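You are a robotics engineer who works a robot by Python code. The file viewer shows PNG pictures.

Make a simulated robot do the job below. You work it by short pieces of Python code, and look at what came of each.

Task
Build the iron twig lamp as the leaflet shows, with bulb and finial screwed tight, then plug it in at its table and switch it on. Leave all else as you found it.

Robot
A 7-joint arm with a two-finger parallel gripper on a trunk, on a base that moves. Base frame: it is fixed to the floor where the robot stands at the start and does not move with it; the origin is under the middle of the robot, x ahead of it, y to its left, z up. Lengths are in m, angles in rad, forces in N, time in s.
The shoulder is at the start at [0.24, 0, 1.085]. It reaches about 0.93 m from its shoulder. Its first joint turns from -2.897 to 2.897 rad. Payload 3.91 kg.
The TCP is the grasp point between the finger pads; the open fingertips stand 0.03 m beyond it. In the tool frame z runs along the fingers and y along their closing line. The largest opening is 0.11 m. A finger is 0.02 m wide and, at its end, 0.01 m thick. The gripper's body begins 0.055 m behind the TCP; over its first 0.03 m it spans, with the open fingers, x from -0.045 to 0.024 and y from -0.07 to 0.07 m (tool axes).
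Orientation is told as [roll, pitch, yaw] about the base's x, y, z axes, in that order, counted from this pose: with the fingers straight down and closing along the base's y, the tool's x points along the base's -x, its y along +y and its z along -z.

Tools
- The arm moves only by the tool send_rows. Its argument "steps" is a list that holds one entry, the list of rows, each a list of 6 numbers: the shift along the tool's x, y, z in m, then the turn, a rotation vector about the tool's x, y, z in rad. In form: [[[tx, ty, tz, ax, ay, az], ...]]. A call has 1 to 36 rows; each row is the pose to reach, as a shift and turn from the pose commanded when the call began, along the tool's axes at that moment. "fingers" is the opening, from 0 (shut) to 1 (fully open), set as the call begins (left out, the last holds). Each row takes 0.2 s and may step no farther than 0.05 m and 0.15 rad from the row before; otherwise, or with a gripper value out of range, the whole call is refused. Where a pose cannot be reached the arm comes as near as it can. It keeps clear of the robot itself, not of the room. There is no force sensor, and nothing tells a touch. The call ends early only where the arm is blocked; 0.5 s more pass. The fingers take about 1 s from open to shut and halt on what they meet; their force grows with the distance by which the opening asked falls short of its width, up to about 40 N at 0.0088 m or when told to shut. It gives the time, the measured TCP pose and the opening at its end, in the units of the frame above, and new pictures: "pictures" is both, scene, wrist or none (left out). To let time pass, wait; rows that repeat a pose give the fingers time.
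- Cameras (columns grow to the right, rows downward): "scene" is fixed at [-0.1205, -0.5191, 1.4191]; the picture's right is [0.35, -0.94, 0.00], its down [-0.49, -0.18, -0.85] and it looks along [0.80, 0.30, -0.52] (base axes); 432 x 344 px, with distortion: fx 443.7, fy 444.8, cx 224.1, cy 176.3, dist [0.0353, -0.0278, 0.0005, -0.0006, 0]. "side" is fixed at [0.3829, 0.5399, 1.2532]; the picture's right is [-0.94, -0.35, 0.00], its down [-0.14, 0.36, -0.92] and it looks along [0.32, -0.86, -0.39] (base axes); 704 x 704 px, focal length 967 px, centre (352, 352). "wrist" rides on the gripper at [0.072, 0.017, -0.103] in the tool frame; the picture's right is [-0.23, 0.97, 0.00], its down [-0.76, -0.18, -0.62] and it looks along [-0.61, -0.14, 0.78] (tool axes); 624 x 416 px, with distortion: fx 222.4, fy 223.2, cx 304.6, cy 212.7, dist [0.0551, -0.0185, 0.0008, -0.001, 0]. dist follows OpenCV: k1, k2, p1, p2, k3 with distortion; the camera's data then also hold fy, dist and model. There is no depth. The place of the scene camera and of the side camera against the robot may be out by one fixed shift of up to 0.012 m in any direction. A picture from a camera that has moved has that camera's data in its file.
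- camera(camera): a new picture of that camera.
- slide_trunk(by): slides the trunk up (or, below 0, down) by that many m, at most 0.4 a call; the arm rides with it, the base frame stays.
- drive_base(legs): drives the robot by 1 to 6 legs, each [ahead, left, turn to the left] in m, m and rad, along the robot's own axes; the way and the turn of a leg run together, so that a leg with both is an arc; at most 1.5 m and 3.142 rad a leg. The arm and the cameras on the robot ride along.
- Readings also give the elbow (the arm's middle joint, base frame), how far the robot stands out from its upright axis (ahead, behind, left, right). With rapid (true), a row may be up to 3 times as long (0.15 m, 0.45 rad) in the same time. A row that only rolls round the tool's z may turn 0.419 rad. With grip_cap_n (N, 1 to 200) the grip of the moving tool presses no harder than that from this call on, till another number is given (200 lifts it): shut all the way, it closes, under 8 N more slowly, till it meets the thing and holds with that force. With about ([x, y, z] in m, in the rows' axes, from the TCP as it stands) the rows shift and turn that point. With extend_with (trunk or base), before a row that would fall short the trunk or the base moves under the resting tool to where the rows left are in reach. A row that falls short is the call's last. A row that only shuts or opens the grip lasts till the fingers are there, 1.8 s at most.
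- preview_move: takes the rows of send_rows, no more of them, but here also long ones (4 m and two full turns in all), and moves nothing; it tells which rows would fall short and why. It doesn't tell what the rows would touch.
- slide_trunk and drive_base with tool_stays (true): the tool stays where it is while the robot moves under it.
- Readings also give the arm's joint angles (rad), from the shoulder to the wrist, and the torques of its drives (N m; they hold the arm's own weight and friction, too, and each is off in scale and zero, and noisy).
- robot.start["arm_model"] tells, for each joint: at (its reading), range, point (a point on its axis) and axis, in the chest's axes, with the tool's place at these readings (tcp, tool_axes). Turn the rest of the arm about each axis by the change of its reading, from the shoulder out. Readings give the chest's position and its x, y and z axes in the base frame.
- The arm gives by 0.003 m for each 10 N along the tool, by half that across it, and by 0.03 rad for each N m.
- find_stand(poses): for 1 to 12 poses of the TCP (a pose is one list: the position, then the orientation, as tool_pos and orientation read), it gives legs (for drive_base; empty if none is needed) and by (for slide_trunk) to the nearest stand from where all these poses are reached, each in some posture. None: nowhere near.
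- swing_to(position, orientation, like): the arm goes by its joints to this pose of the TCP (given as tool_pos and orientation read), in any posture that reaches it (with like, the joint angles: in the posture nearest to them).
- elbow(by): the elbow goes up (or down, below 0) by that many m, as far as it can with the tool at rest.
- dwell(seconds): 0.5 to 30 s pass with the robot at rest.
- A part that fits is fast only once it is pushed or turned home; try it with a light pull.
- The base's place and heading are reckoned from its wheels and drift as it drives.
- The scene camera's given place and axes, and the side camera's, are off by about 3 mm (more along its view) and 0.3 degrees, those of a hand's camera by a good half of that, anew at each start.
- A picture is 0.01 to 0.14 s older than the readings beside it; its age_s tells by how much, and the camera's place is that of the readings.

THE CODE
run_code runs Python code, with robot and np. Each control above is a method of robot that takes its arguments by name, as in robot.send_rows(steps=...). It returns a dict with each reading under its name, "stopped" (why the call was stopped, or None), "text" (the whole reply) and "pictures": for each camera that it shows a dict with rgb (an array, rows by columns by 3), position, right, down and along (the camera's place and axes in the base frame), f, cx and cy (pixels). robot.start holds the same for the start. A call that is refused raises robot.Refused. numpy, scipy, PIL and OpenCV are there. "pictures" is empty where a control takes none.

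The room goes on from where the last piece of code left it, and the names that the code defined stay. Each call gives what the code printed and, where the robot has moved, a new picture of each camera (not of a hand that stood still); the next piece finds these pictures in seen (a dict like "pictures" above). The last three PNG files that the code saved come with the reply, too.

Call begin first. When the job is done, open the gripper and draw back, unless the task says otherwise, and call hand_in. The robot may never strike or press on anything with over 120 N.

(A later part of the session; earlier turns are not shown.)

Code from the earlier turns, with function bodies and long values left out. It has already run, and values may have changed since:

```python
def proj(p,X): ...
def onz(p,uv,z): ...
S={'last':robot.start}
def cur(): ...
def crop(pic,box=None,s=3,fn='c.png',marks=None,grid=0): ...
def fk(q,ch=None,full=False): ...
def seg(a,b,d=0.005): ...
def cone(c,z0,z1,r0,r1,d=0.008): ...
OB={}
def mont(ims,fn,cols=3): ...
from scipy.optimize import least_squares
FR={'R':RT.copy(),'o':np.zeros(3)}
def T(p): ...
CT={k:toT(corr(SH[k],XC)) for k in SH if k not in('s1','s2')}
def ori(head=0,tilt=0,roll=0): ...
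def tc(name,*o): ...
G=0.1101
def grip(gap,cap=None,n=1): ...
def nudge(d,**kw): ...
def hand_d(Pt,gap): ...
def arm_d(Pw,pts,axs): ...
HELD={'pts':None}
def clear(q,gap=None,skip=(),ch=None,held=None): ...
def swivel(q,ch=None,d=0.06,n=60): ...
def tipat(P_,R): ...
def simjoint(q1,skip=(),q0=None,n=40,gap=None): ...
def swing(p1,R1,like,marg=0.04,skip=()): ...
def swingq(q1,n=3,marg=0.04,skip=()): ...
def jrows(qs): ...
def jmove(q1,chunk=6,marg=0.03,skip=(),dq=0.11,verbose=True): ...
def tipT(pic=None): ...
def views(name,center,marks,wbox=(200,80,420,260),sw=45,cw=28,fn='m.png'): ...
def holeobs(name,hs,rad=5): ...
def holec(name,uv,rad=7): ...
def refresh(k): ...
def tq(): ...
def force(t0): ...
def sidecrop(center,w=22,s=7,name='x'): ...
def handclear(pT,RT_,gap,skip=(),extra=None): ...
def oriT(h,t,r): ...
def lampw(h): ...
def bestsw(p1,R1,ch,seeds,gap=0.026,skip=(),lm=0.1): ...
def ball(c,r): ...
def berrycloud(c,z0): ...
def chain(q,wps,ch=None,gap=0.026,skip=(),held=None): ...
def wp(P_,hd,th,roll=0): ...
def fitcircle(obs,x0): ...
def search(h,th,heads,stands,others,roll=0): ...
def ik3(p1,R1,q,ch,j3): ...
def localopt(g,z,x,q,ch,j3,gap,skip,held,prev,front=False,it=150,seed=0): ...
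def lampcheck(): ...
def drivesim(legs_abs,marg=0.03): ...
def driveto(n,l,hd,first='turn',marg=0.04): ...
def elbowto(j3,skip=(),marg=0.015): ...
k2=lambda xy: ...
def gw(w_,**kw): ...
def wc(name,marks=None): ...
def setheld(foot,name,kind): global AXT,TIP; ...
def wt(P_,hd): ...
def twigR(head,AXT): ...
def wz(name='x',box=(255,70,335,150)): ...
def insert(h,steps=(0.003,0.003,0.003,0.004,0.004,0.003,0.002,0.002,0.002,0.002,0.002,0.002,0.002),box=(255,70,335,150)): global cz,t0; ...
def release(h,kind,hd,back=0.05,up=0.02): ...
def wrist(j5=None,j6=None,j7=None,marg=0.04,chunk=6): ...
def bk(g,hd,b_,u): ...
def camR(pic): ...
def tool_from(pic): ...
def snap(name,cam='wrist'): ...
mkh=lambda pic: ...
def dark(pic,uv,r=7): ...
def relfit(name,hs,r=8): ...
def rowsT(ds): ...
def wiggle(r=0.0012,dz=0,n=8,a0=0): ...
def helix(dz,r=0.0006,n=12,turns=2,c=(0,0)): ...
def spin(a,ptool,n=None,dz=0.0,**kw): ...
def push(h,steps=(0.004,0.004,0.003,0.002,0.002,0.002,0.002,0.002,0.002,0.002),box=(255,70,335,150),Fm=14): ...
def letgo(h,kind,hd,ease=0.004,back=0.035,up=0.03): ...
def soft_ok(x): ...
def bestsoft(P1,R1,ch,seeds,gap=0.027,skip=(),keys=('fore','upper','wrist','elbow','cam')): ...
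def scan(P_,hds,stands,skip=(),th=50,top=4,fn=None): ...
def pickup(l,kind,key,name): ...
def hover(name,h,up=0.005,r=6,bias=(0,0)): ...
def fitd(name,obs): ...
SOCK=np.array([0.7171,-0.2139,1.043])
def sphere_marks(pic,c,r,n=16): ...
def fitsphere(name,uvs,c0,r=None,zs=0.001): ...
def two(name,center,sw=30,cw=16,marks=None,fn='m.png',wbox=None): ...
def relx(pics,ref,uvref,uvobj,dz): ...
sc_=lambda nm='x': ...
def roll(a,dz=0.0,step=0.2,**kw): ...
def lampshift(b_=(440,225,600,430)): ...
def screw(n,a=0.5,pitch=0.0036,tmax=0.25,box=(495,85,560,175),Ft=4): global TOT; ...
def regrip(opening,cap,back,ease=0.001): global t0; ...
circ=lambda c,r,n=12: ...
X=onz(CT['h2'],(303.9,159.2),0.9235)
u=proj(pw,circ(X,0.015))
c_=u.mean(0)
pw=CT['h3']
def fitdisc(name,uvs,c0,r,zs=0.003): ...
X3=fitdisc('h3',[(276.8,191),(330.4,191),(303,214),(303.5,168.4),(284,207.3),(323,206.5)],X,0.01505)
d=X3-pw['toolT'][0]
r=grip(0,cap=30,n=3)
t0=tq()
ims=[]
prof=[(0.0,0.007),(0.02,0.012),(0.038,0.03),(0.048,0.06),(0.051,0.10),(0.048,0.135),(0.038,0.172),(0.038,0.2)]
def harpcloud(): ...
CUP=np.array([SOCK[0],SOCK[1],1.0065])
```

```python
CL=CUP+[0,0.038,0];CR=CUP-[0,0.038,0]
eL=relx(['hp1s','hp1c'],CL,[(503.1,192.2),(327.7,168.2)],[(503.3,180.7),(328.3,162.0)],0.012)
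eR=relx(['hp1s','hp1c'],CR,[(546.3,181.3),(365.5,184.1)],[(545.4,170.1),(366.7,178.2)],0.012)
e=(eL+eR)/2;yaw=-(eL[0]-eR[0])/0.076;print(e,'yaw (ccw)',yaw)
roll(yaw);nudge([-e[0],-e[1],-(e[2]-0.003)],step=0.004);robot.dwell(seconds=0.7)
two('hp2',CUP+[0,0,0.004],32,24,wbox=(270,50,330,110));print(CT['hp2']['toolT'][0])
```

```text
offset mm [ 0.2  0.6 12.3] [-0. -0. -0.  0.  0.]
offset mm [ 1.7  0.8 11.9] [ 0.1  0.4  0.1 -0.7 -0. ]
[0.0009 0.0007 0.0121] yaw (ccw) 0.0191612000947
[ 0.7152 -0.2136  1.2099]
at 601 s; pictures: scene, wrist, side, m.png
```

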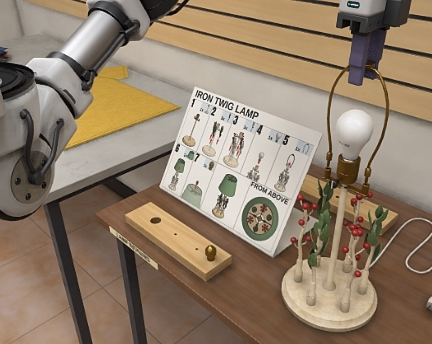

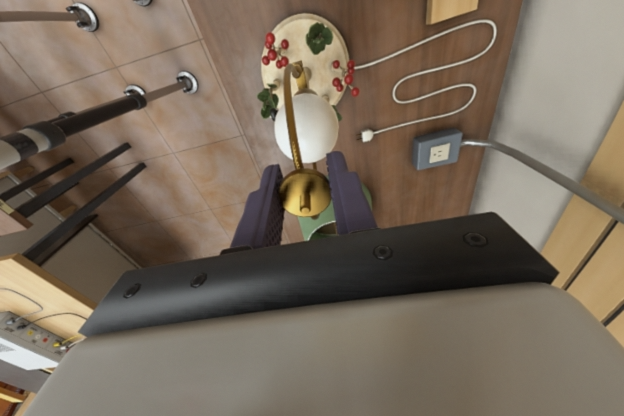

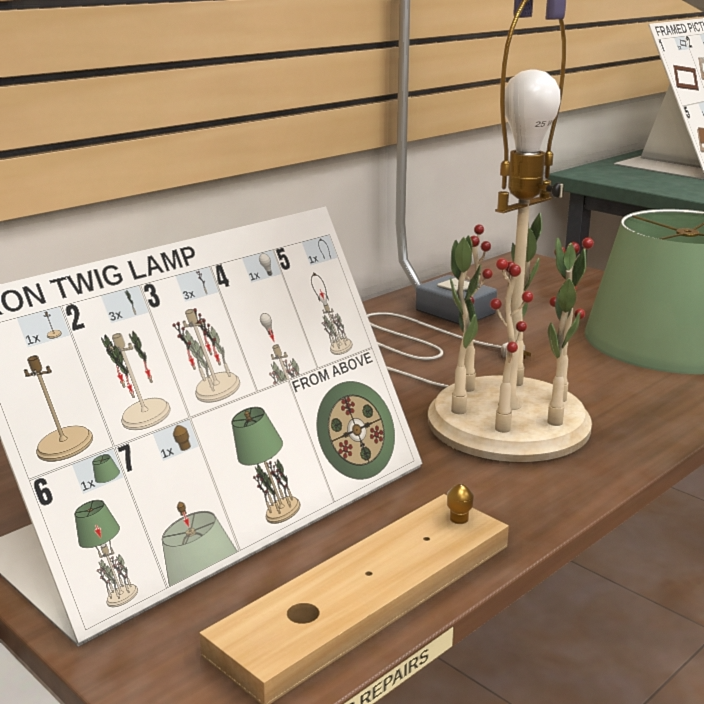

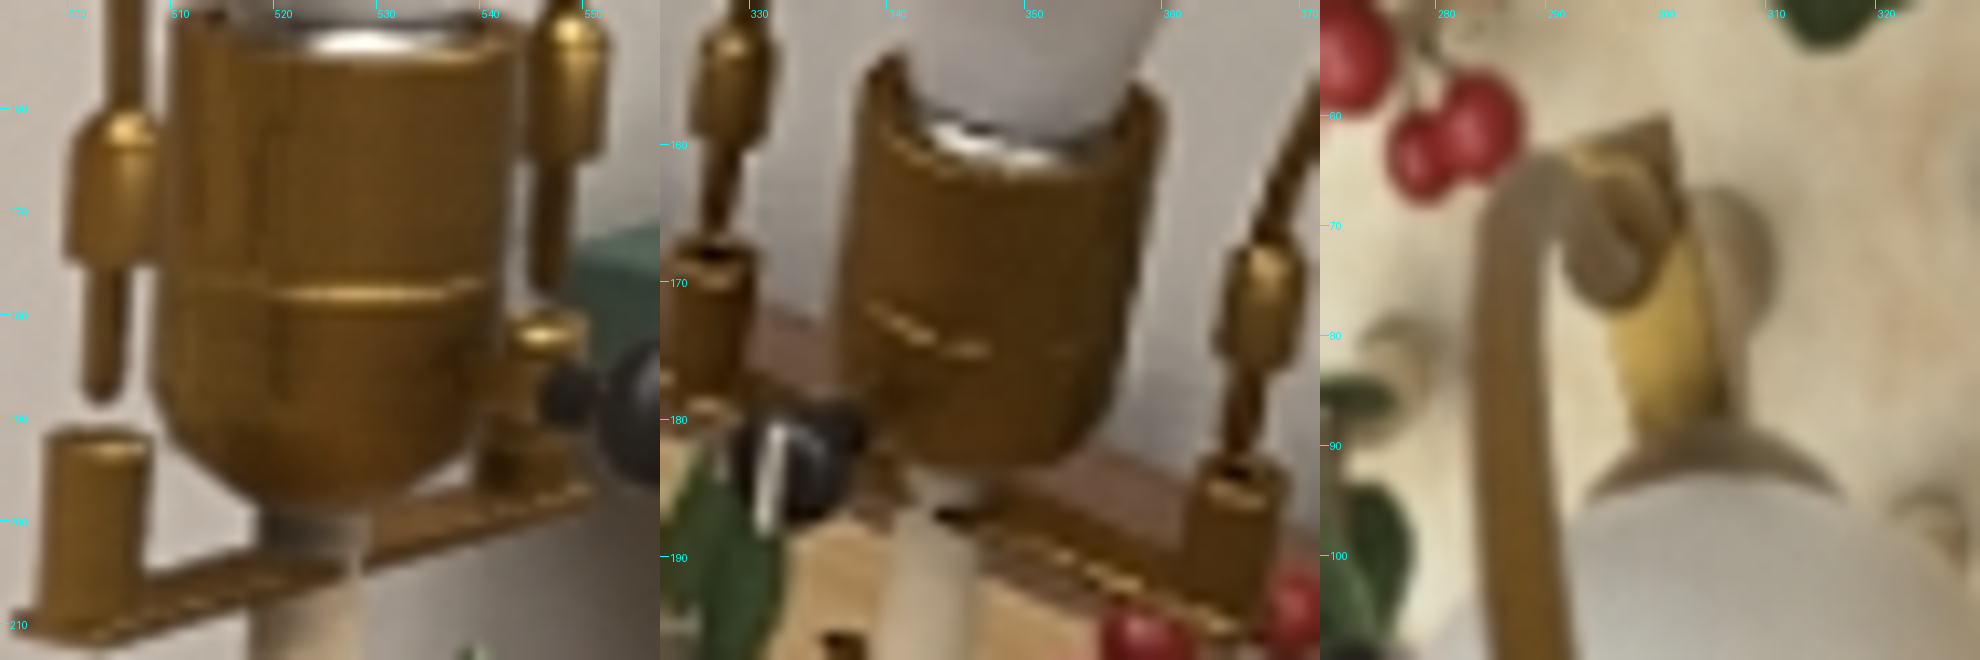

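```python
t0=tq();hb=(490,140,570,215);ims=[];cz=0
for dz in (0.003,0.003,0.003,0.003,0.003,0.002,0.002,0.002,0.002,0.002,0.002,0.002):
    nudge([0,0,-dz],step=0.002);cz+=dz;F,Mo=force(t0);print(round(cz,4),T(cur()[0]),F,Mo);ims.append(crop(snap('x','side'),hb,4,None))
    if (cz<0.015 and F[2]>4.5) or F[2]>13 or np.hypot(*F[:2])>7:break
mont(ims,'m.png',6)
```

```text
0.003 [ 0.7158 -0.2144  1.2059] [ 0.2 -0.4 -0.3] [0.05 0.07 0.  ]
0.006 [ 0.7153 -0.2149  1.2034] [ 1.  -0.3  1.1] [ 0.01 -0.23  0.15]
0.009 [ 0.7153 -0.2146  1.2017] [0.2 0.4 0.7] [-0.19 -0.26  0.15]
0.012 [ 0.7163 -0.2142  1.1966] [-0.2  0.7  0.5] [-0.24 -0.21  0.15]
0.015 [ 0.7157 -0.2147  1.1953] [0.6 0.2 1.5] [ 0.04 -0.11  0.13]
0.017 [ 0.7158 -0.2139  1.1923] [ 3.2  0.4 -0.3] [-0.21 -0.11  0.13]
0.019 [ 0.7164 -0.2138  1.193 ] [5.  2.9 6. ] [-0.31 -0.07 -0.02]
0.021 [ 0.7163 -0.2137  1.193 ] [5.3 1.2 9.5] [-0.16 -0.11  0.12]
0.023 [ 0.7163 -0.2137  1.193 ] [ 6.5  0.6 14. ] [-0.02 -0.01  0.12]
at 608 s; pictures: scene, wrist, side, m.png
```

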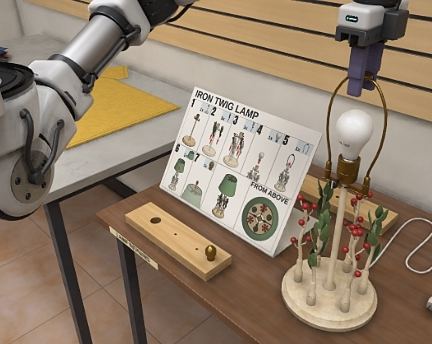

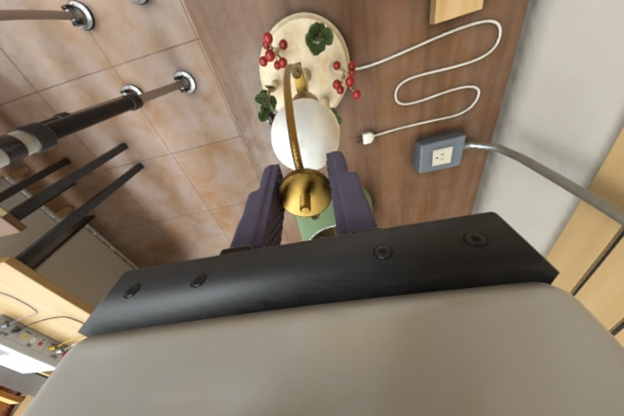

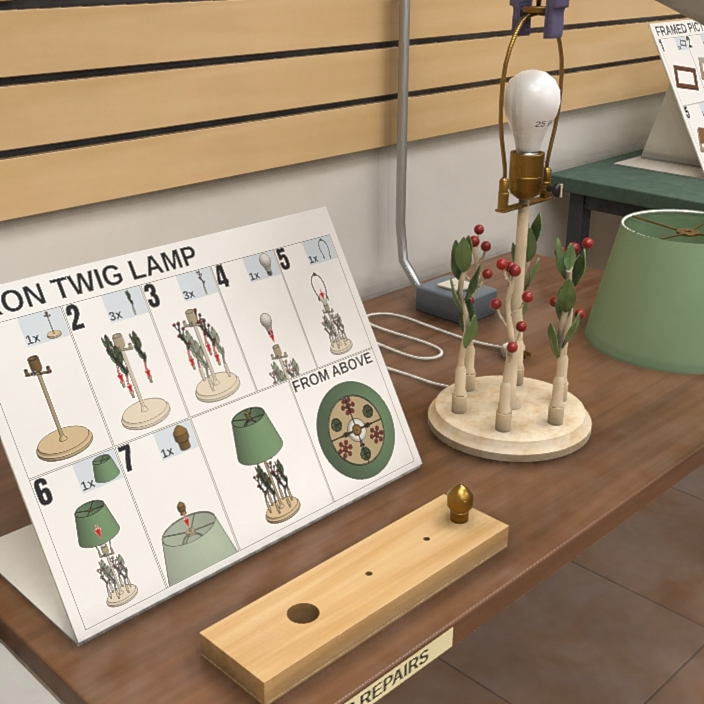

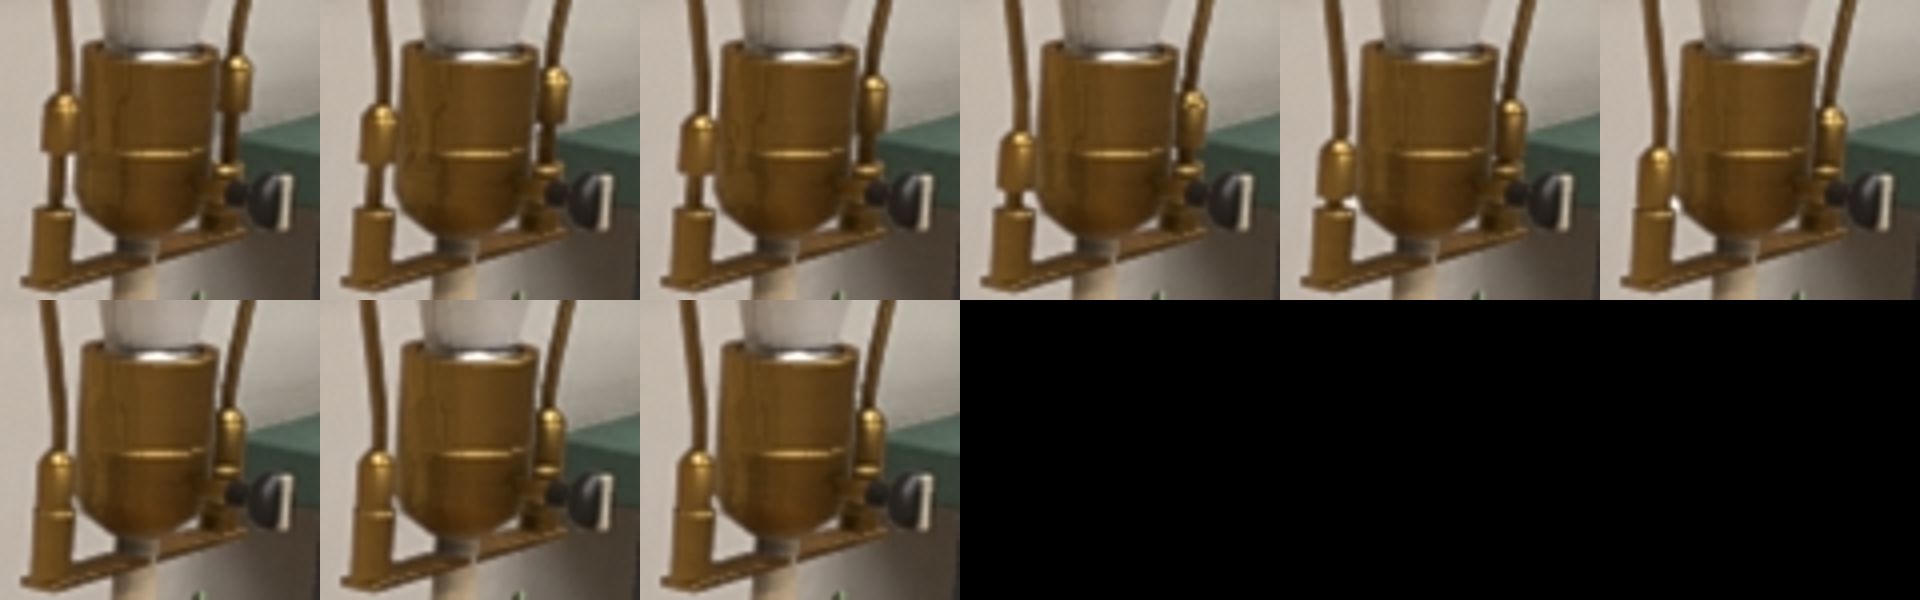

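```python
nudge([0.0012,0.0002,0.002]);print(force(t0)[0]);ims=[crop(snap('x','side'),hb,5,None)];print(lampshift())
for dz in(0.002,0.0015,0.001,0.0008,0.0008):
    nudge([0,0,dz]);F=force(t0)[0];print(T(cur()[0]),F);ims.append(crop(snap('x','side'),hb,5,None))
    if F[2]<-2:break
mont(ims,'m.png',4)
```

```text
[4.4 1.2 8.9]
[0.0, 0.0, 0.0, 0.0]
[ 0.7165 -0.2138  1.193 ] [3.7 1.1 4.8]
[ 0.7168 -0.2136  1.193 ] [1.7 1.8 0.9]
[ 0.7168 -0.2136  1.193 ] [ 1.5  2.2 -2. ]
[ 0.7168 -0.2136  1.193 ] [ 1.3  2.3 -5.2]
at 610 s; pictures: scene, wrist, side, m.png
```

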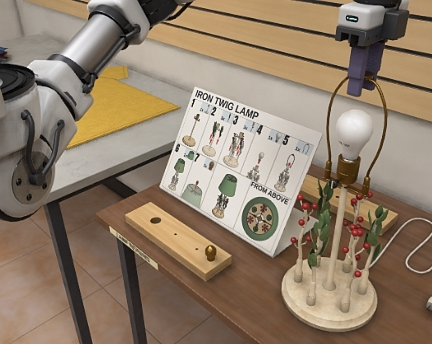

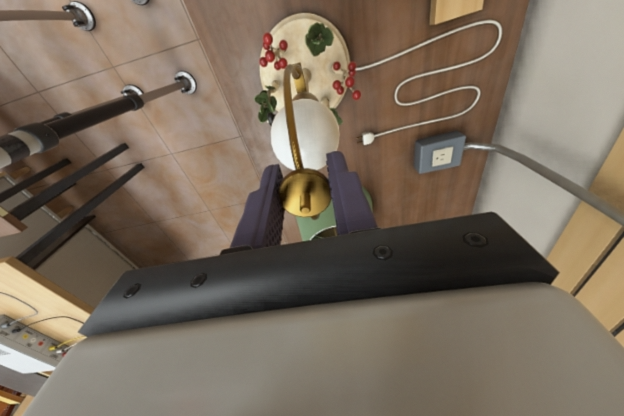

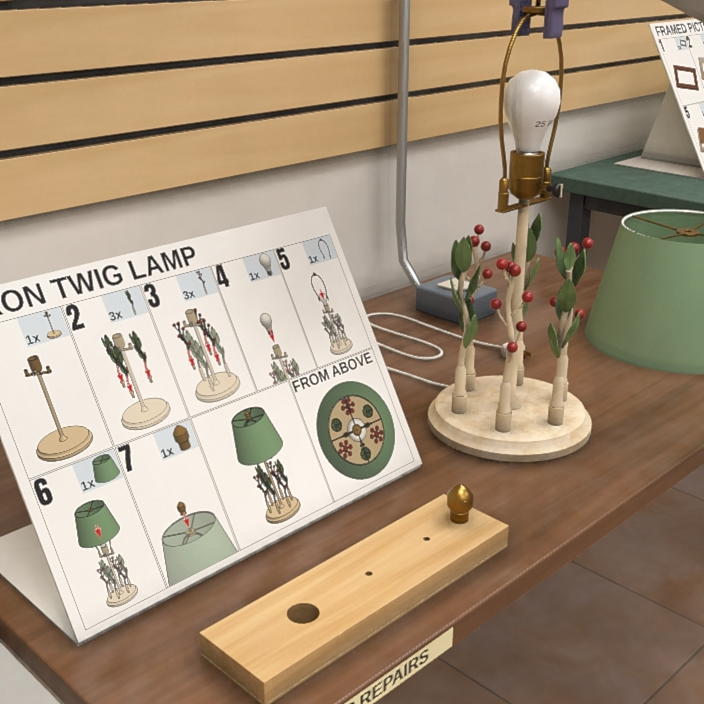

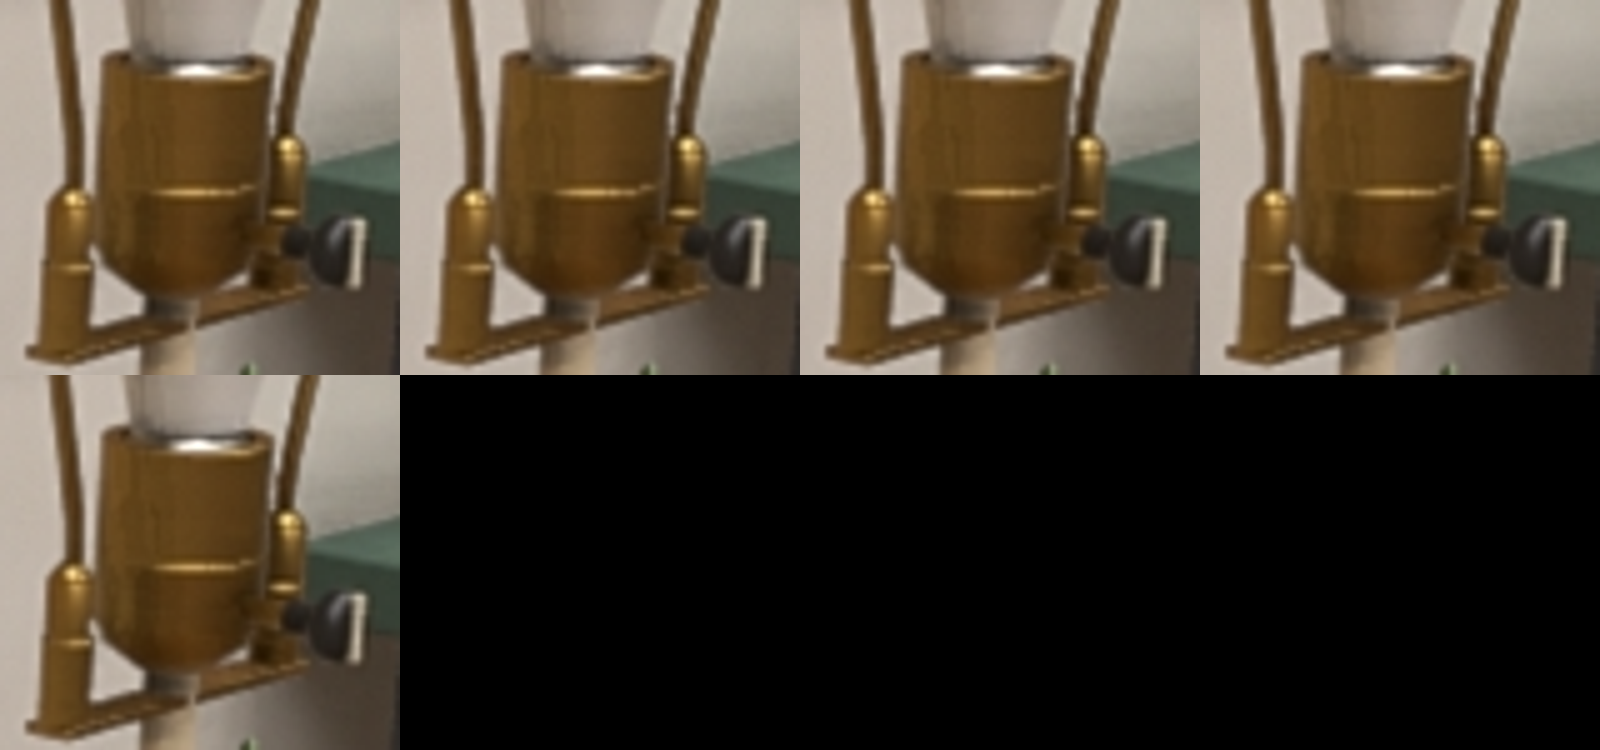

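```python
nudge([0.0003,0.0003,-0.005],step=0.002);print(force(t0)[0]);nudge([0,0,0.0033]);print(force(t0)[0])
grip(0.046);HELD['pts']=None;robot.dwell(seconds=0.5);snap('st0');nudge([0,0,0.06],step=0.02);robot.dwell(seconds=0.5)
STUD=np.array([0.7168,-0.2136,1.190])
OB['harpL']=np.vstack([harpcloud()*[1,1,-1]@np.array([[0,1,0],[1,0,0],[0,0,1.]])+STUD+[0,0,0.003],circ(STUD,0.015),seg(STUD,STUD+[0,0,0.013])])
pw=snap('st1');u=proj(pw,circ(STUD,0.015));c_=u.mean(0);crop(pw,(c_[0]-40,c_[1]-35,c_[0]+40,c_[1]+35),8,'a.png',u,10)
q=np.array(S['last']['joint angles'])
qs=chain(q,[(np.array([0.70,-0.40,1.22]),ori(-60,20,0)),(np.array([0.70,-0.56,1.02]),ori(-50,20,0))],gap=0.046)
```

```text
[1.1 1.7 6.3]
[ 1.1 -0.  -0.1]
ok   [ 0.7  -0.4   1.22] [-0.13  2.02  1.4   1.38 -1.9  -1.47 -0.27] elb [ 0.55 -0.01  1.31] {'finger': (0.027, 'harpL')}
ok   [ 0.7  -0.56  1.02] [ 0.31  1.78  1.72  1.12 -1.64 -1.23 -0.55] elb [ 0.56 -0.16  1.22] {}
at 614 s; pictures: scene, wrist, side, a.png
```

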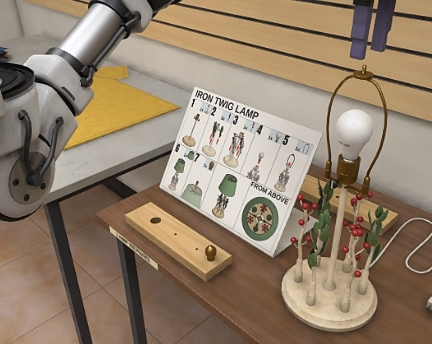

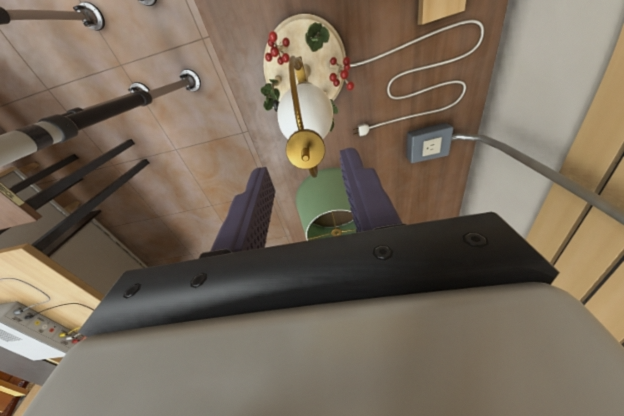

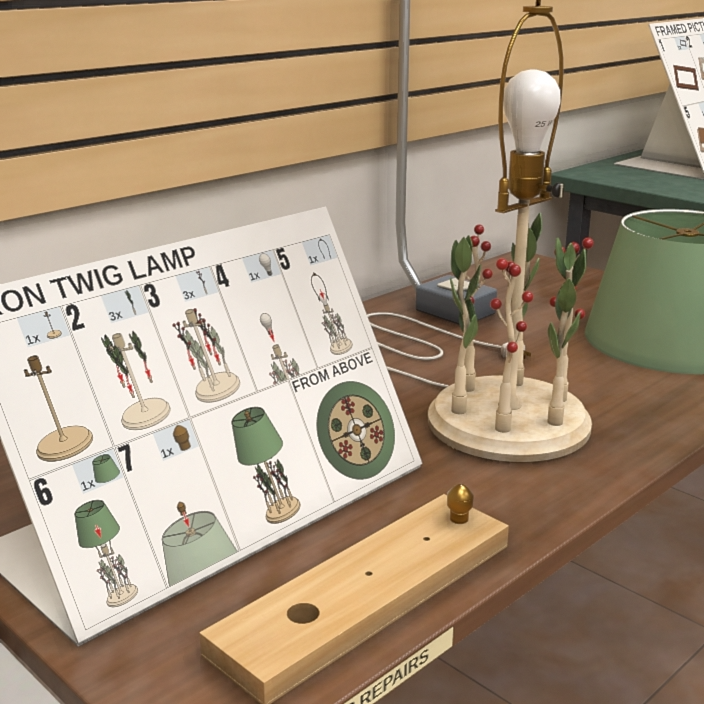

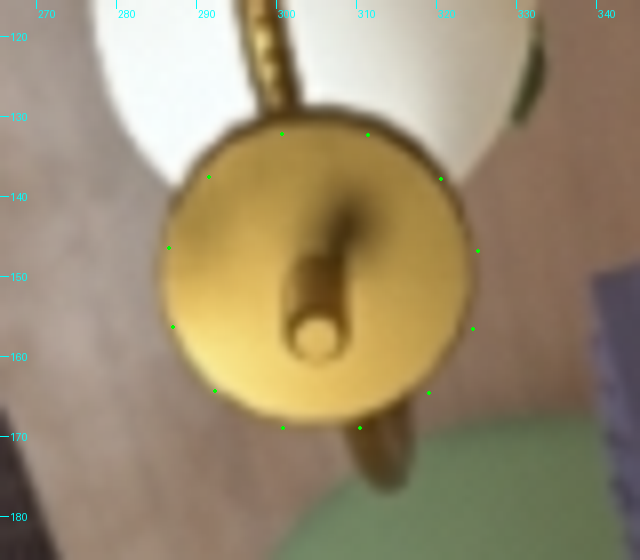

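```python
gw((np.array([0.70,-0.36,1.25]),ori(-70,10,0)),marg=0.02)
gw((np.array([0.71,-0.58,1.0]),ori(-50,12,0)),marg=0.03);robot.dwell(seconds=0.5);snap('sh1')
gw((np.array([0.74,-0.60,0.975]),ori(-20,5,0)),marg=0.03);robot.dwell(seconds=0.5);snap('sh2')
mont([crop(CT['sh1'],(150,0,470,260),3,None,None,20),crop(CT['sh2'],(150,0,470,260),3,None,None,20)],'m.png',2)
```

```text
[ 0.698 -0.359  1.248] [-0.105, 2.025, 1.332, 1.241, -1.944, -1.749, -0.026] {}
[ 0.711 -0.581  1.003] [0.497, 1.682, 1.644, 0.742, -1.627, -1.403, -0.354] {}
would fall short: row 3, 4 (row 3: the arm is stretched; short by 0.014 m and 0.14 rad; no clear posture reaches the last pose from here; it does with the base 0.071 m ahead and -0.071 to the left; it does with the tool turned by [-0.367, -0.367, 0.0] rad about the base axes; with extend_with the robot looks for a place from which the rows are in reach)
Traceback (most recent call last):
  File "code200", line 3, in <module>
    gw((np.array([0.74,-0.60,0.975]),ori(-20,5,0)),marg=0.03);robot.dwell(seconds=0.5);snap('sh2')
    ~~^^^^^^^^^^^^^^^^^^^^^^^^^^^^^^^^^^^^^^^^^^^^^^^^^^^^^^^
  File "code82", line 5, in gw
    r=go(W(w_[0]),w_[1],**kw);q=r['joint angles'];print(np.round(T(r['tool_pos']),3),q,{k:v for k,v in clear(q,None,kw.get('skip',())).items() if v[0]<0.035});return r
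  File "code18", line 9, in go
    if 'every row is in reach' not in t: print(t); raise Exception('not in reach')
                                                   ^^^^^^^^^^^^^^^^^^^^^^^^^^^^^^^
Exception: not in reach
at 619 s; pictures: scene, wrist, side
```

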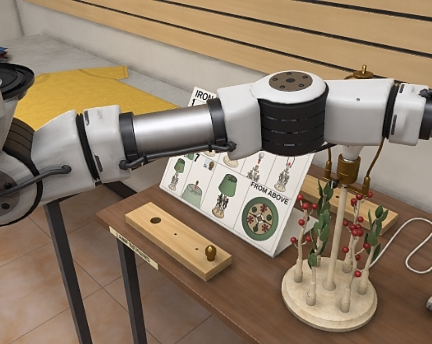

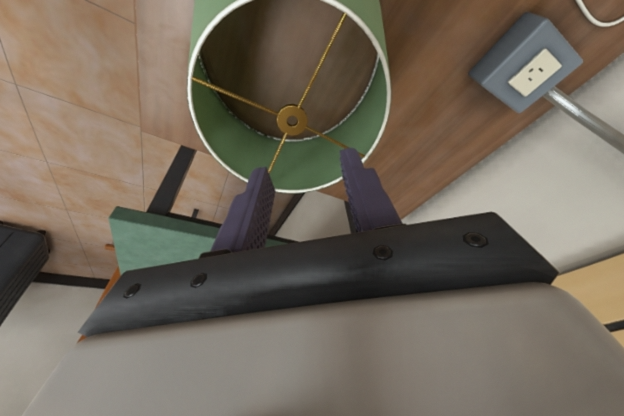

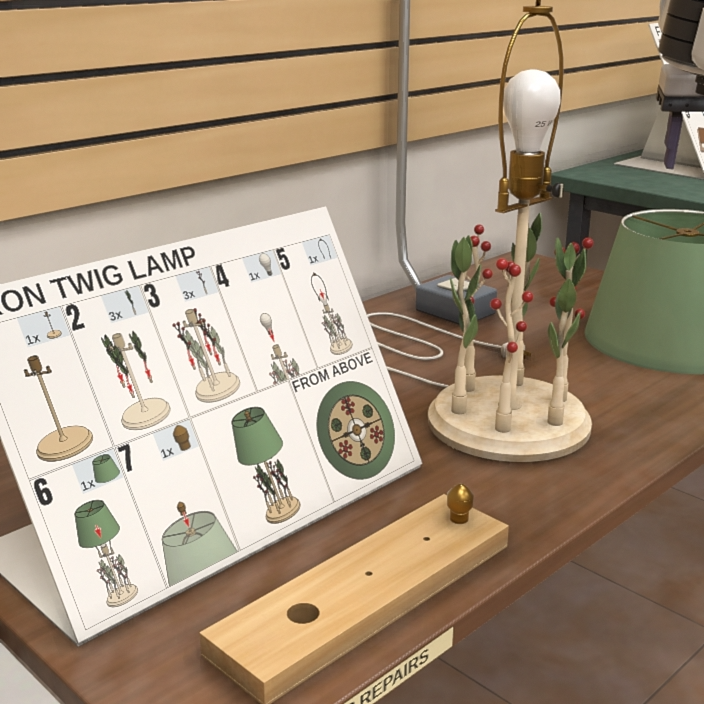

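```python
print(clear(np.array(S['last']['joint angles'])))
gw((np.array([0.66,-0.585,0.975]),ori(-10,22,0)),marg=0.03);robot.dwell(seconds=0.5);snap('sh2')
mont([crop(CT['sh1'],(170,0,420,210),3.8,None,None,20),crop(CT['sh2'],(170,30,420,240),3.8,None,None,20)],'m.png',2)
```

```text
{'finger': (0.086, 'shade'), 'body': (0.158, 'shade'), 'cam': (0.183, 'shade'), 'wrist': (0.208, 'shade'), 'upper': (0.119, 'harpL'), 'elbow': (0.11, 'harpL'), 'fore': (0.082, 'harpL')}
[ 0.662 -0.582  0.974] [0.48, 1.733, 1.808, 1.08, -1.445, -1.367, -1.407] {}
at 621 s; pictures: scene, wrist, side, m.png
```

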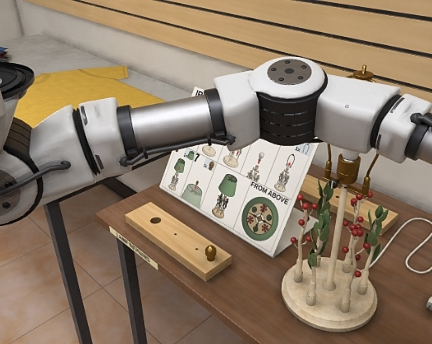

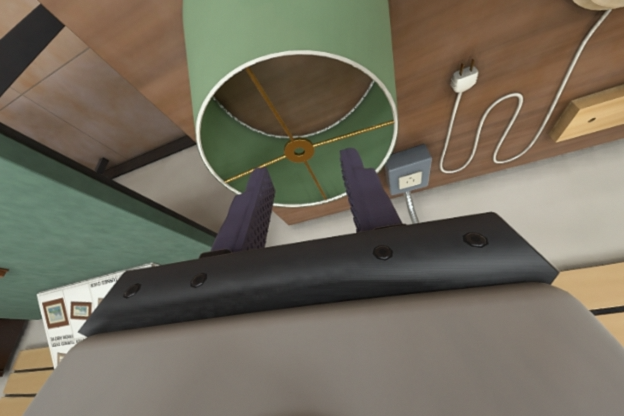

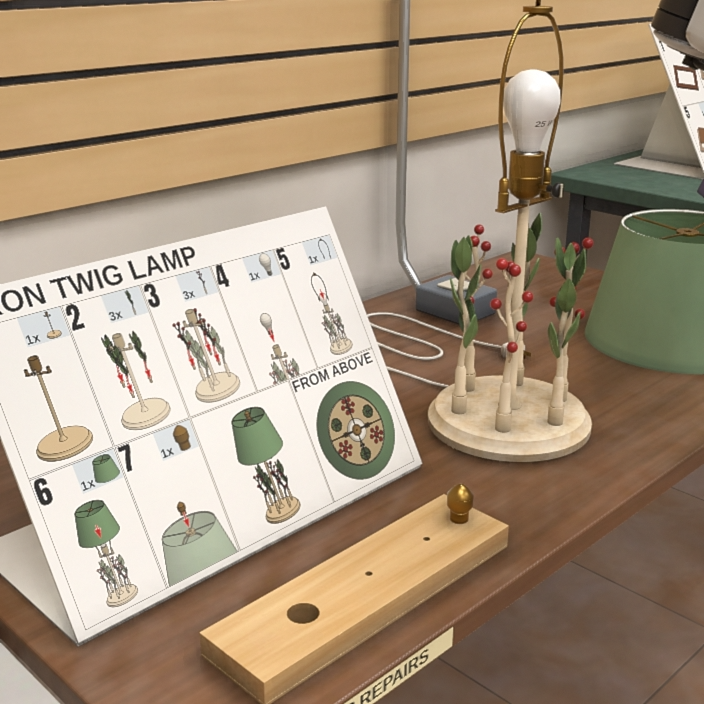

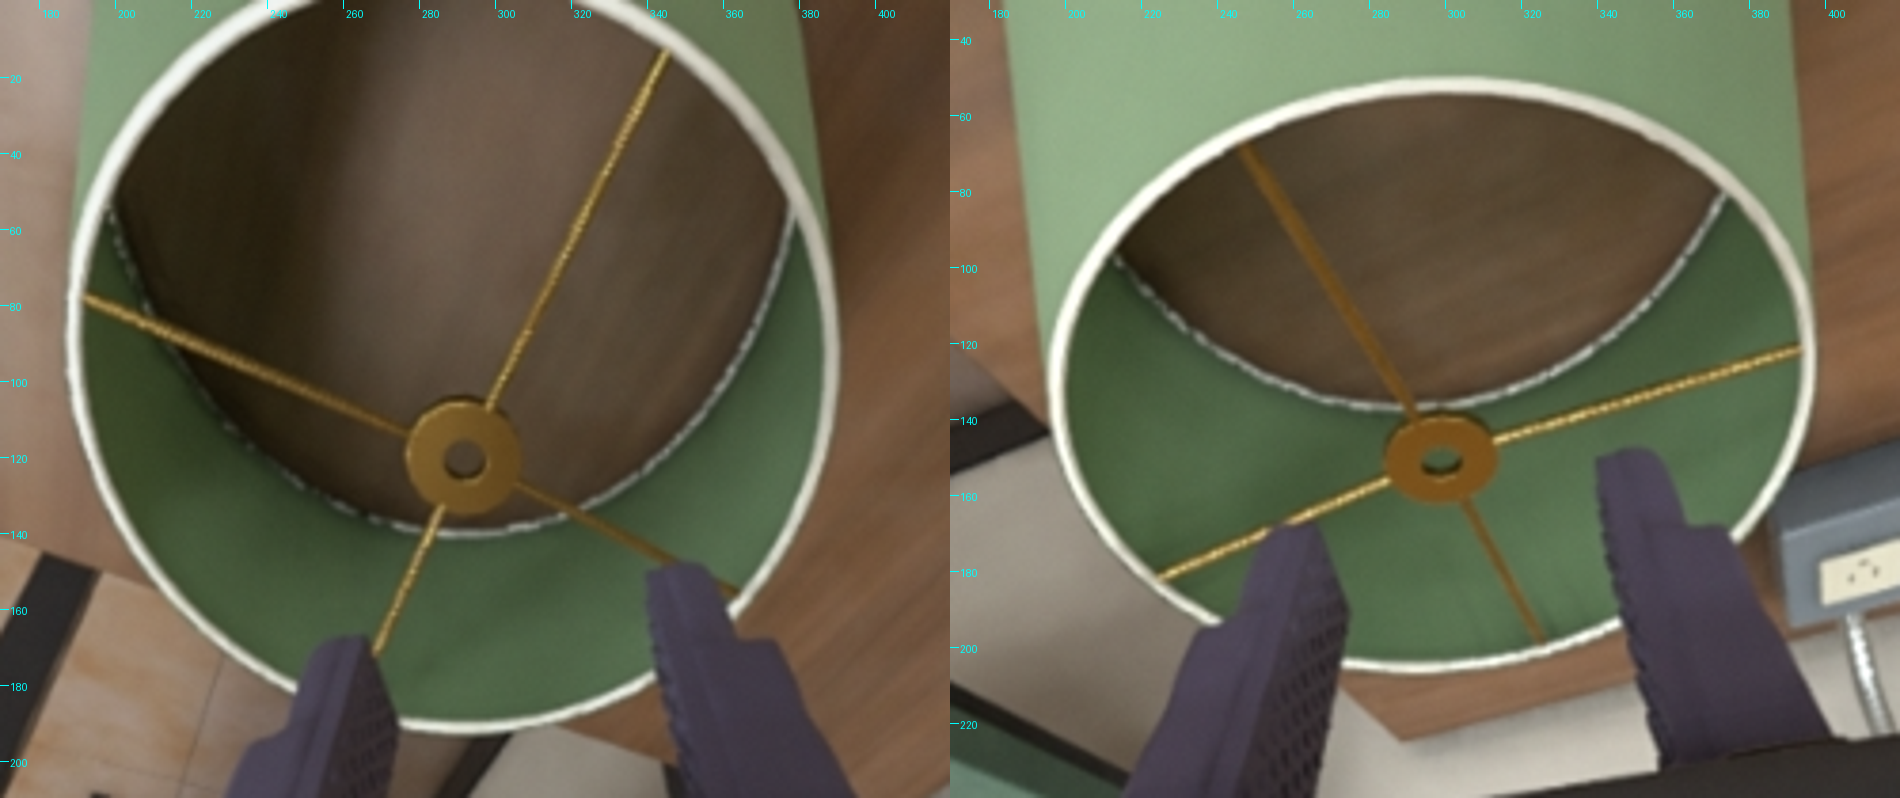

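```python
ps=snap('sh2s','side');crop(ps,(615,195,704,255),9,'m.png',None,10)
HUB=tc('hub',('sh1',(291.7,120.2)),('sh2',(298.8,150.7)))
E0=tc('endA(-n)',('sh1',(191,77.3)),('sh2',(246.2,67.5)))
E1=tc('endB(+l)',('sh1',(345.7,12.3)),('sh2',(393.5,121.3)))
E2=tc('endC(+n)',('sh1',(364.5,155.5)),('sh2',(325.6,198.2)))
for E in(E0,E1,E2): d=E-HUB;print(np.round(d,4),np.degrees(np.arctan2(d[1],d[0])))
for k,a_,b_,c_,e_ in(('sh1',(276.3,119.5),(307,120.5),(286,120.2),(297.6,120.2)),('sh2',(283.7,150.3),(314,150.3),(293.3,150.3),(304.4,150.3))):
    print(np.linalg.norm(onz(CT[k],a_,HUB[2])-onz(CT[k],b_,HUB[2])),np.linalg.norm(onz(CT[k],c_,HUB[2])-onz(CT[k],e_,HUB[2])))
print(fitcircle([('sh1',u_) for u_ in[(189,90),(388.6,95),(294,191),(205,38),(360,21),(222,165)]]+[('sh2',u_) for u_ in[(197.6,133),(395.3,124),(302,51.7),(292,205.3),(215,92),(372,77)]],[0.712,-0.6,0.892,0.087]))
```

```text
hub [ 0.7141 -0.6029  0.8807] [ 0.1 -0.8] [-0.5  0.6]
endA(-n) [ 0.6274 -0.6021  0.8881] [-0.  -0.8] [-0.5  0.7]
endB(+l) [ 0.715  -0.5158  0.8867] [ 0.3 -1.7] [-0.9  0.7]
endC(+n) [ 0.8031 -0.6036  0.8845] [ 0.2 -0.8] [-0.5  0.5]
[-0.0868  0.0008  0.0074] 179.47669326537468
[0.0009 0.0871 0.006 ] 89.42885204432422
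[ 0.0889 -0.0008  0.0038] -0.5022008437622797
0.029670821673059563 0.011223774605386372
0.029742665790222413 0.010896706760914173
(array([ 0.7146, -0.6034,  0.888 ,  0.0884]), array([-0.2, -0.2,  0.6, -1.7, -0. ,  2.3, -0.5,  0.9,  0.9, -1.3, -1.3,  0.6]))
at 621 s; pictures: m.png
```

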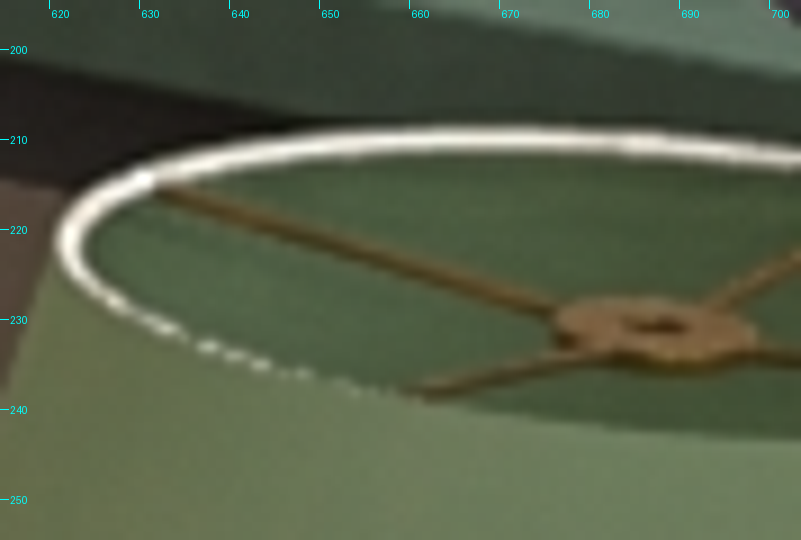

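```python
HUB=np.array([0.7143,-0.603,0.8815]);RG=0.040
def spokeP(hub,hd=0,th=45,r=RG):
    g=np.array(hub)+[-r*np.cos(np.radians(hd)),-r*np.sin(np.radians(hd)),-0.0015+0.007*(r-0.015)/0.073]
    R_=oriT(hd,th,180);return g-R_[:,2]*0.012,ori(hd,th,180)
def shadecloud(hub):
    return np.vstack([cone(hub[:2],hub[2]-0.164,hub[2]+0.008,0.122,0.089)])
q=np.array(S['last']['joint angles'])
for th in(45,52):
    P1,R1=spokeP(HUB,0,th);HS=(shadecloud(HUB)-P1)@oriT(0,th,180)
    qq=q.copy();qq[6]+=np.pi;print('th',th)
    qs=chain(qq,[(P1+[-0.03,0,0.06],R1),(P1,R1)],gap=0.02,skip=['shade'])
    top=STUD+[0,0,0.013+0.164+0.018]
    qs=chain(qs[-1],[spokeP(HUB+[0,0,0.1],0,th),spokeP([0.70,-0.52,top[2]],0,th),spokeP(top,0,th),spokeP(STUD+[0,0,0.1],0,th),spokeP(STUD+[0,0,0.003],0,th)],gap=0.003,skip=['shade'],held=HS)
```

```text
th 45
ok   [ 0.636 -0.603  0.951] [ 0.63  1.75  2.01  1.17 -1.14 -1.43  1.26] elb [ 0.5  -0.26  1.2 ] {}
ok   [ 0.666 -0.603  0.891] [ 0.65  1.64  2.06  1.04 -1.08 -1.32  1.28] elb [ 0.5  -0.26  1.16] {}
ok   [ 0.666 -0.603  0.991] [ 0.61  1.79  1.99  1.1  -1.17 -1.41  1.36] elb [ 0.5  -0.25  1.21] {'held': (0.015, 'table')}
ok   [ 0.652 -0.52   1.394] [ 0.59  2.14  1.37  0.8  -1.05 -1.9   1.98] elb [ 0.46 -0.22  1.35] {}
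ok   [ 0.668 -0.214  1.394] [-0.43  2.05  0.86  1.71 -1.37 -1.99  1.93] elb [0.52 0.09 1.34] {'held': (0.019, 'harpL')}
ok   [ 0.668 -0.214  1.299] [-0.49  1.9   0.94  1.96 -1.31 -1.93  1.78] elb [0.53 0.11 1.29] {}
ok   [ 0.668 -0.214  1.202] [-0.53  1.77  1.09  2.15 -1.19 -1.87  1.66] elb [0.54 0.13 1.24] {'finger': (0.006, 'harpL')}
th 52
ok   [ 0.635 -0.603  0.95 ] [ 0.66  1.75  2.07  1.2  -1.05 -1.45  1.18] elb [ 0.49 -0.26  1.2 ] {}
ok   [ 0.665 -0.603  0.89 ] [ 0.68  1.64  2.12  1.07 -0.99 -1.35  1.18] elb [ 0.49 -0.27  1.16] {}
ok   [ 0.665 -0.603  0.99 ] [ 0.63  1.8   2.05  1.15 -1.08 -1.43  1.27] elb [ 0.5  -0.26  1.22] {'held': (0.015, 'table')}
ok   [ 0.651 -0.52   1.393] [ 0.53  2.14  1.39  0.95 -1.01 -1.87  1.91] elb [ 0.47 -0.2   1.35] {}
ok   [ 0.667 -0.214  1.393] [-0.43  2.01  0.84  1.81 -1.24 -1.99  1.91] elb [0.52 0.09 1.32] {'held': (0.019, 'harpL')}
ok   [ 0.667 -0.214  1.298] [-0.48  1.86  0.94  2.05 -1.17 -1.95  1.77] elb [0.54 0.11 1.27] {}
ok   [ 0.667 -0.214  1.201] [-0.52  1.73  1.11  2.23 -1.04 -1.89  1.65] elb [0.55 0.13 1.22] {'finger': (0.005, 'harpL')}
at 621 s; pictures: none, as the robot has not moved
```

```python
th=47;P1,R1=spokeP(HUB,0,th);HS=(shadecloud(HUB)-P1)@oriT(0,th,180)
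qq=q.copy();qq[6]+=np.pi
qs=chain(qq,[(P1+[-0.03,0,0.06],R1),(P1,R1)],gap=0.02,skip=['shade'])
top=STUD+[0,0,0.013+0.164+0.022]
W_=[spokeP(HUB+[0,0,0.1],0,th),spokeP([0.70,-0.54,1.2],-20,th),spokeP([0.70,-0.48,top[2]],-40,th),spokeP(top,-40,th),spokeP(STUD+[0,0,0.11],-25,th),spokeP(STUD+[0,0,0.035],-8,th),spokeP(STUD+[0,0,0.003],0,th)]
qs=chain(qs[-1],W_,gap=0.003,skip=['shade'],held=HS)
for x in swivel(qs[-1],None,0.2,5): print(np.round(x,2))
# distance of the shade from the arm itself
for x in qs:
    p_,R_,pts,axs=fk(x,None,True);Hw=T(HS@R_.T+p_);D=arm_d(Hw,T(pts),axs@FR['R']);print({k:round(float(v.min()),3) for k,v in D.items()})
print({k:round(float(v.min()),3) for k,v in hand_d(HS,0.02).items()})
```

```text
ok   [ 0.636 -0.603  0.951] [ 0.64  1.75  2.03  1.18 -1.11 -1.43  1.23] elb [ 0.5  -0.26  1.2 ] {}
ok   [ 0.666 -0.603  0.891] [ 0.66  1.64  2.08  1.05 -1.06 -1.33  1.25] elb [ 0.5  -0.27  1.16] {}
ok   [ 0.666 -0.603  0.991] [ 0.62  1.79  2.    1.12 -1.14 -1.42  1.34] elb [ 0.5  -0.25  1.21] {'held': (0.015, 'table')}
ok   [ 0.654 -0.523  1.209] [ 0.19  2.14  1.64  1.53 -1.34 -1.37  1.71] elb [ 0.52 -0.11  1.34] {}
ok   [ 0.663 -0.449  1.398] [-0.04  2.14  1.13  1.37 -1.51 -1.47  2.37] elb [ 0.52 -0.04  1.36] {}
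ok   [ 0.679 -0.182  1.398] [-0.68  1.9   0.73  1.74 -1.67 -1.59  2.61] elb [0.5  0.17 1.29] {'held': (0.022, 'harpL')}
ok   [ 0.673 -0.193  1.309] [-0.74  1.87  0.88  2.02 -1.49 -1.55  2.21] elb [0.49 0.19 1.28] {}
ok   [ 0.668 -0.207  1.234] [-0.69  1.93  1.08  2.15 -1.33 -1.61  1.77] elb [0.5  0.17 1.29] {'finger': (0.025, 'harpL')}
ok   [ 0.668 -0.214  1.202] [-0.62  1.96  1.18  2.17 -1.28 -1.67  1.58] elb [0.51 0.15 1.3 ] {'finger': (0.005, 'harpL')}
[-0.51  1.73  1.08  2.17 -1.13 -1.9   1.67]
[-0.57  1.84  1.14  2.17 -1.21 -1.79  1.62]
[-0.62  1.96  1.18  2.17 -1.28 -1.67  1.58]
[-0.67  2.08  1.23  2.17 -1.35 -1.55  1.55]
{'upper': 0.372, 'elbow': 0.33, 'fore': 0.136}
{'upper': 0.382, 'elbow': 0.336, 'fore': 0.136}
{'upper': 0.348, 'elbow': 0.307, 'fore': 0.136}
{'upper': 0.287, 'elbow': 0.263, 'fore': 0.133}
{'upper': 0.308, 'elbow': 0.293, 'fore': 0.135}
{'upper': 0.318, 'elbow': 0.288, 'fore': 0.135}
{'upper': 0.309, 'elbow': 0.275, 'fore': 0.134}
{'finger': 0.014, 'body': 0.026, 'cam': 0.105, 'wrist': 0.073}
at 621 s; pictures: none, as the robot has not moved
```

```python
gw((np.array([0.63,-0.60,1.0]),ori(-5,40,0)),marg=0.03,fingers=0.02/G)
roll(np.pi*0.5,step=0.3);print(S['last']['joint angles'],clear(np.array(S['last']['joint angles'])));roll(np.pi*0.5,step=0.3)
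gw((P1+[-0.025,0,0.06],R1),marg=0.02)
ax=oriT(0,th,180)[:,2]
gw((P1-ax*0.035,R1),marg=0.005,skip=['shade']);robot.dwell(seconds=0.5)
def spider(hub,yaw=0):
    P_=[hub]+list(circ(hub,0.015,8))
    for a in yaw+np.arange(4)*np.pi/2:
        for r_ in(0.04,0.088):P_.append(hub+[r_*np.cos(a),r_*np.sin(a),-0.0015+0.007*(r_-0.015)/0.073])
    return np.array(P_)
pw=snap('sh3');crop(pw,(170,20,440,260),4.2,'m.png',proj(pw,spider(HUB)),20);print(pw['toolT'][0],P1)
```

```text
[ 0.629 -0.601  1.001] [0.565, 1.838, 1.932, 1.237, -1.243, -1.407, -1.747] {}
[0.599, 1.901, 2.046, 1.232, -1.344, -1.339, -0.194] {'finger': (0.072, 'shade'), 'body': (0.134, 'shade'), 'cam': (0.195, 'shade'), 'wrist': (0.19, 'shade'), 'upper': (0.245, 'lamp'), 'elbow': (0.226, 'lamp'), 'fore': (0.238, 'lamp')}
[ 0.64  -0.603  0.95 ] [0.668, 1.798, 2.129, 1.173, -1.185, -1.372, 1.208] {}
[ 0.64  -0.604  0.915] [0.675, 1.735, 2.136, 1.145, -1.148, -1.347, 1.19] {}
[ 0.6395 -0.6024  0.9147] [ 0.6655 -0.603   0.8906]
at 628 s; pictures: scene, wrist, side, m.png
```

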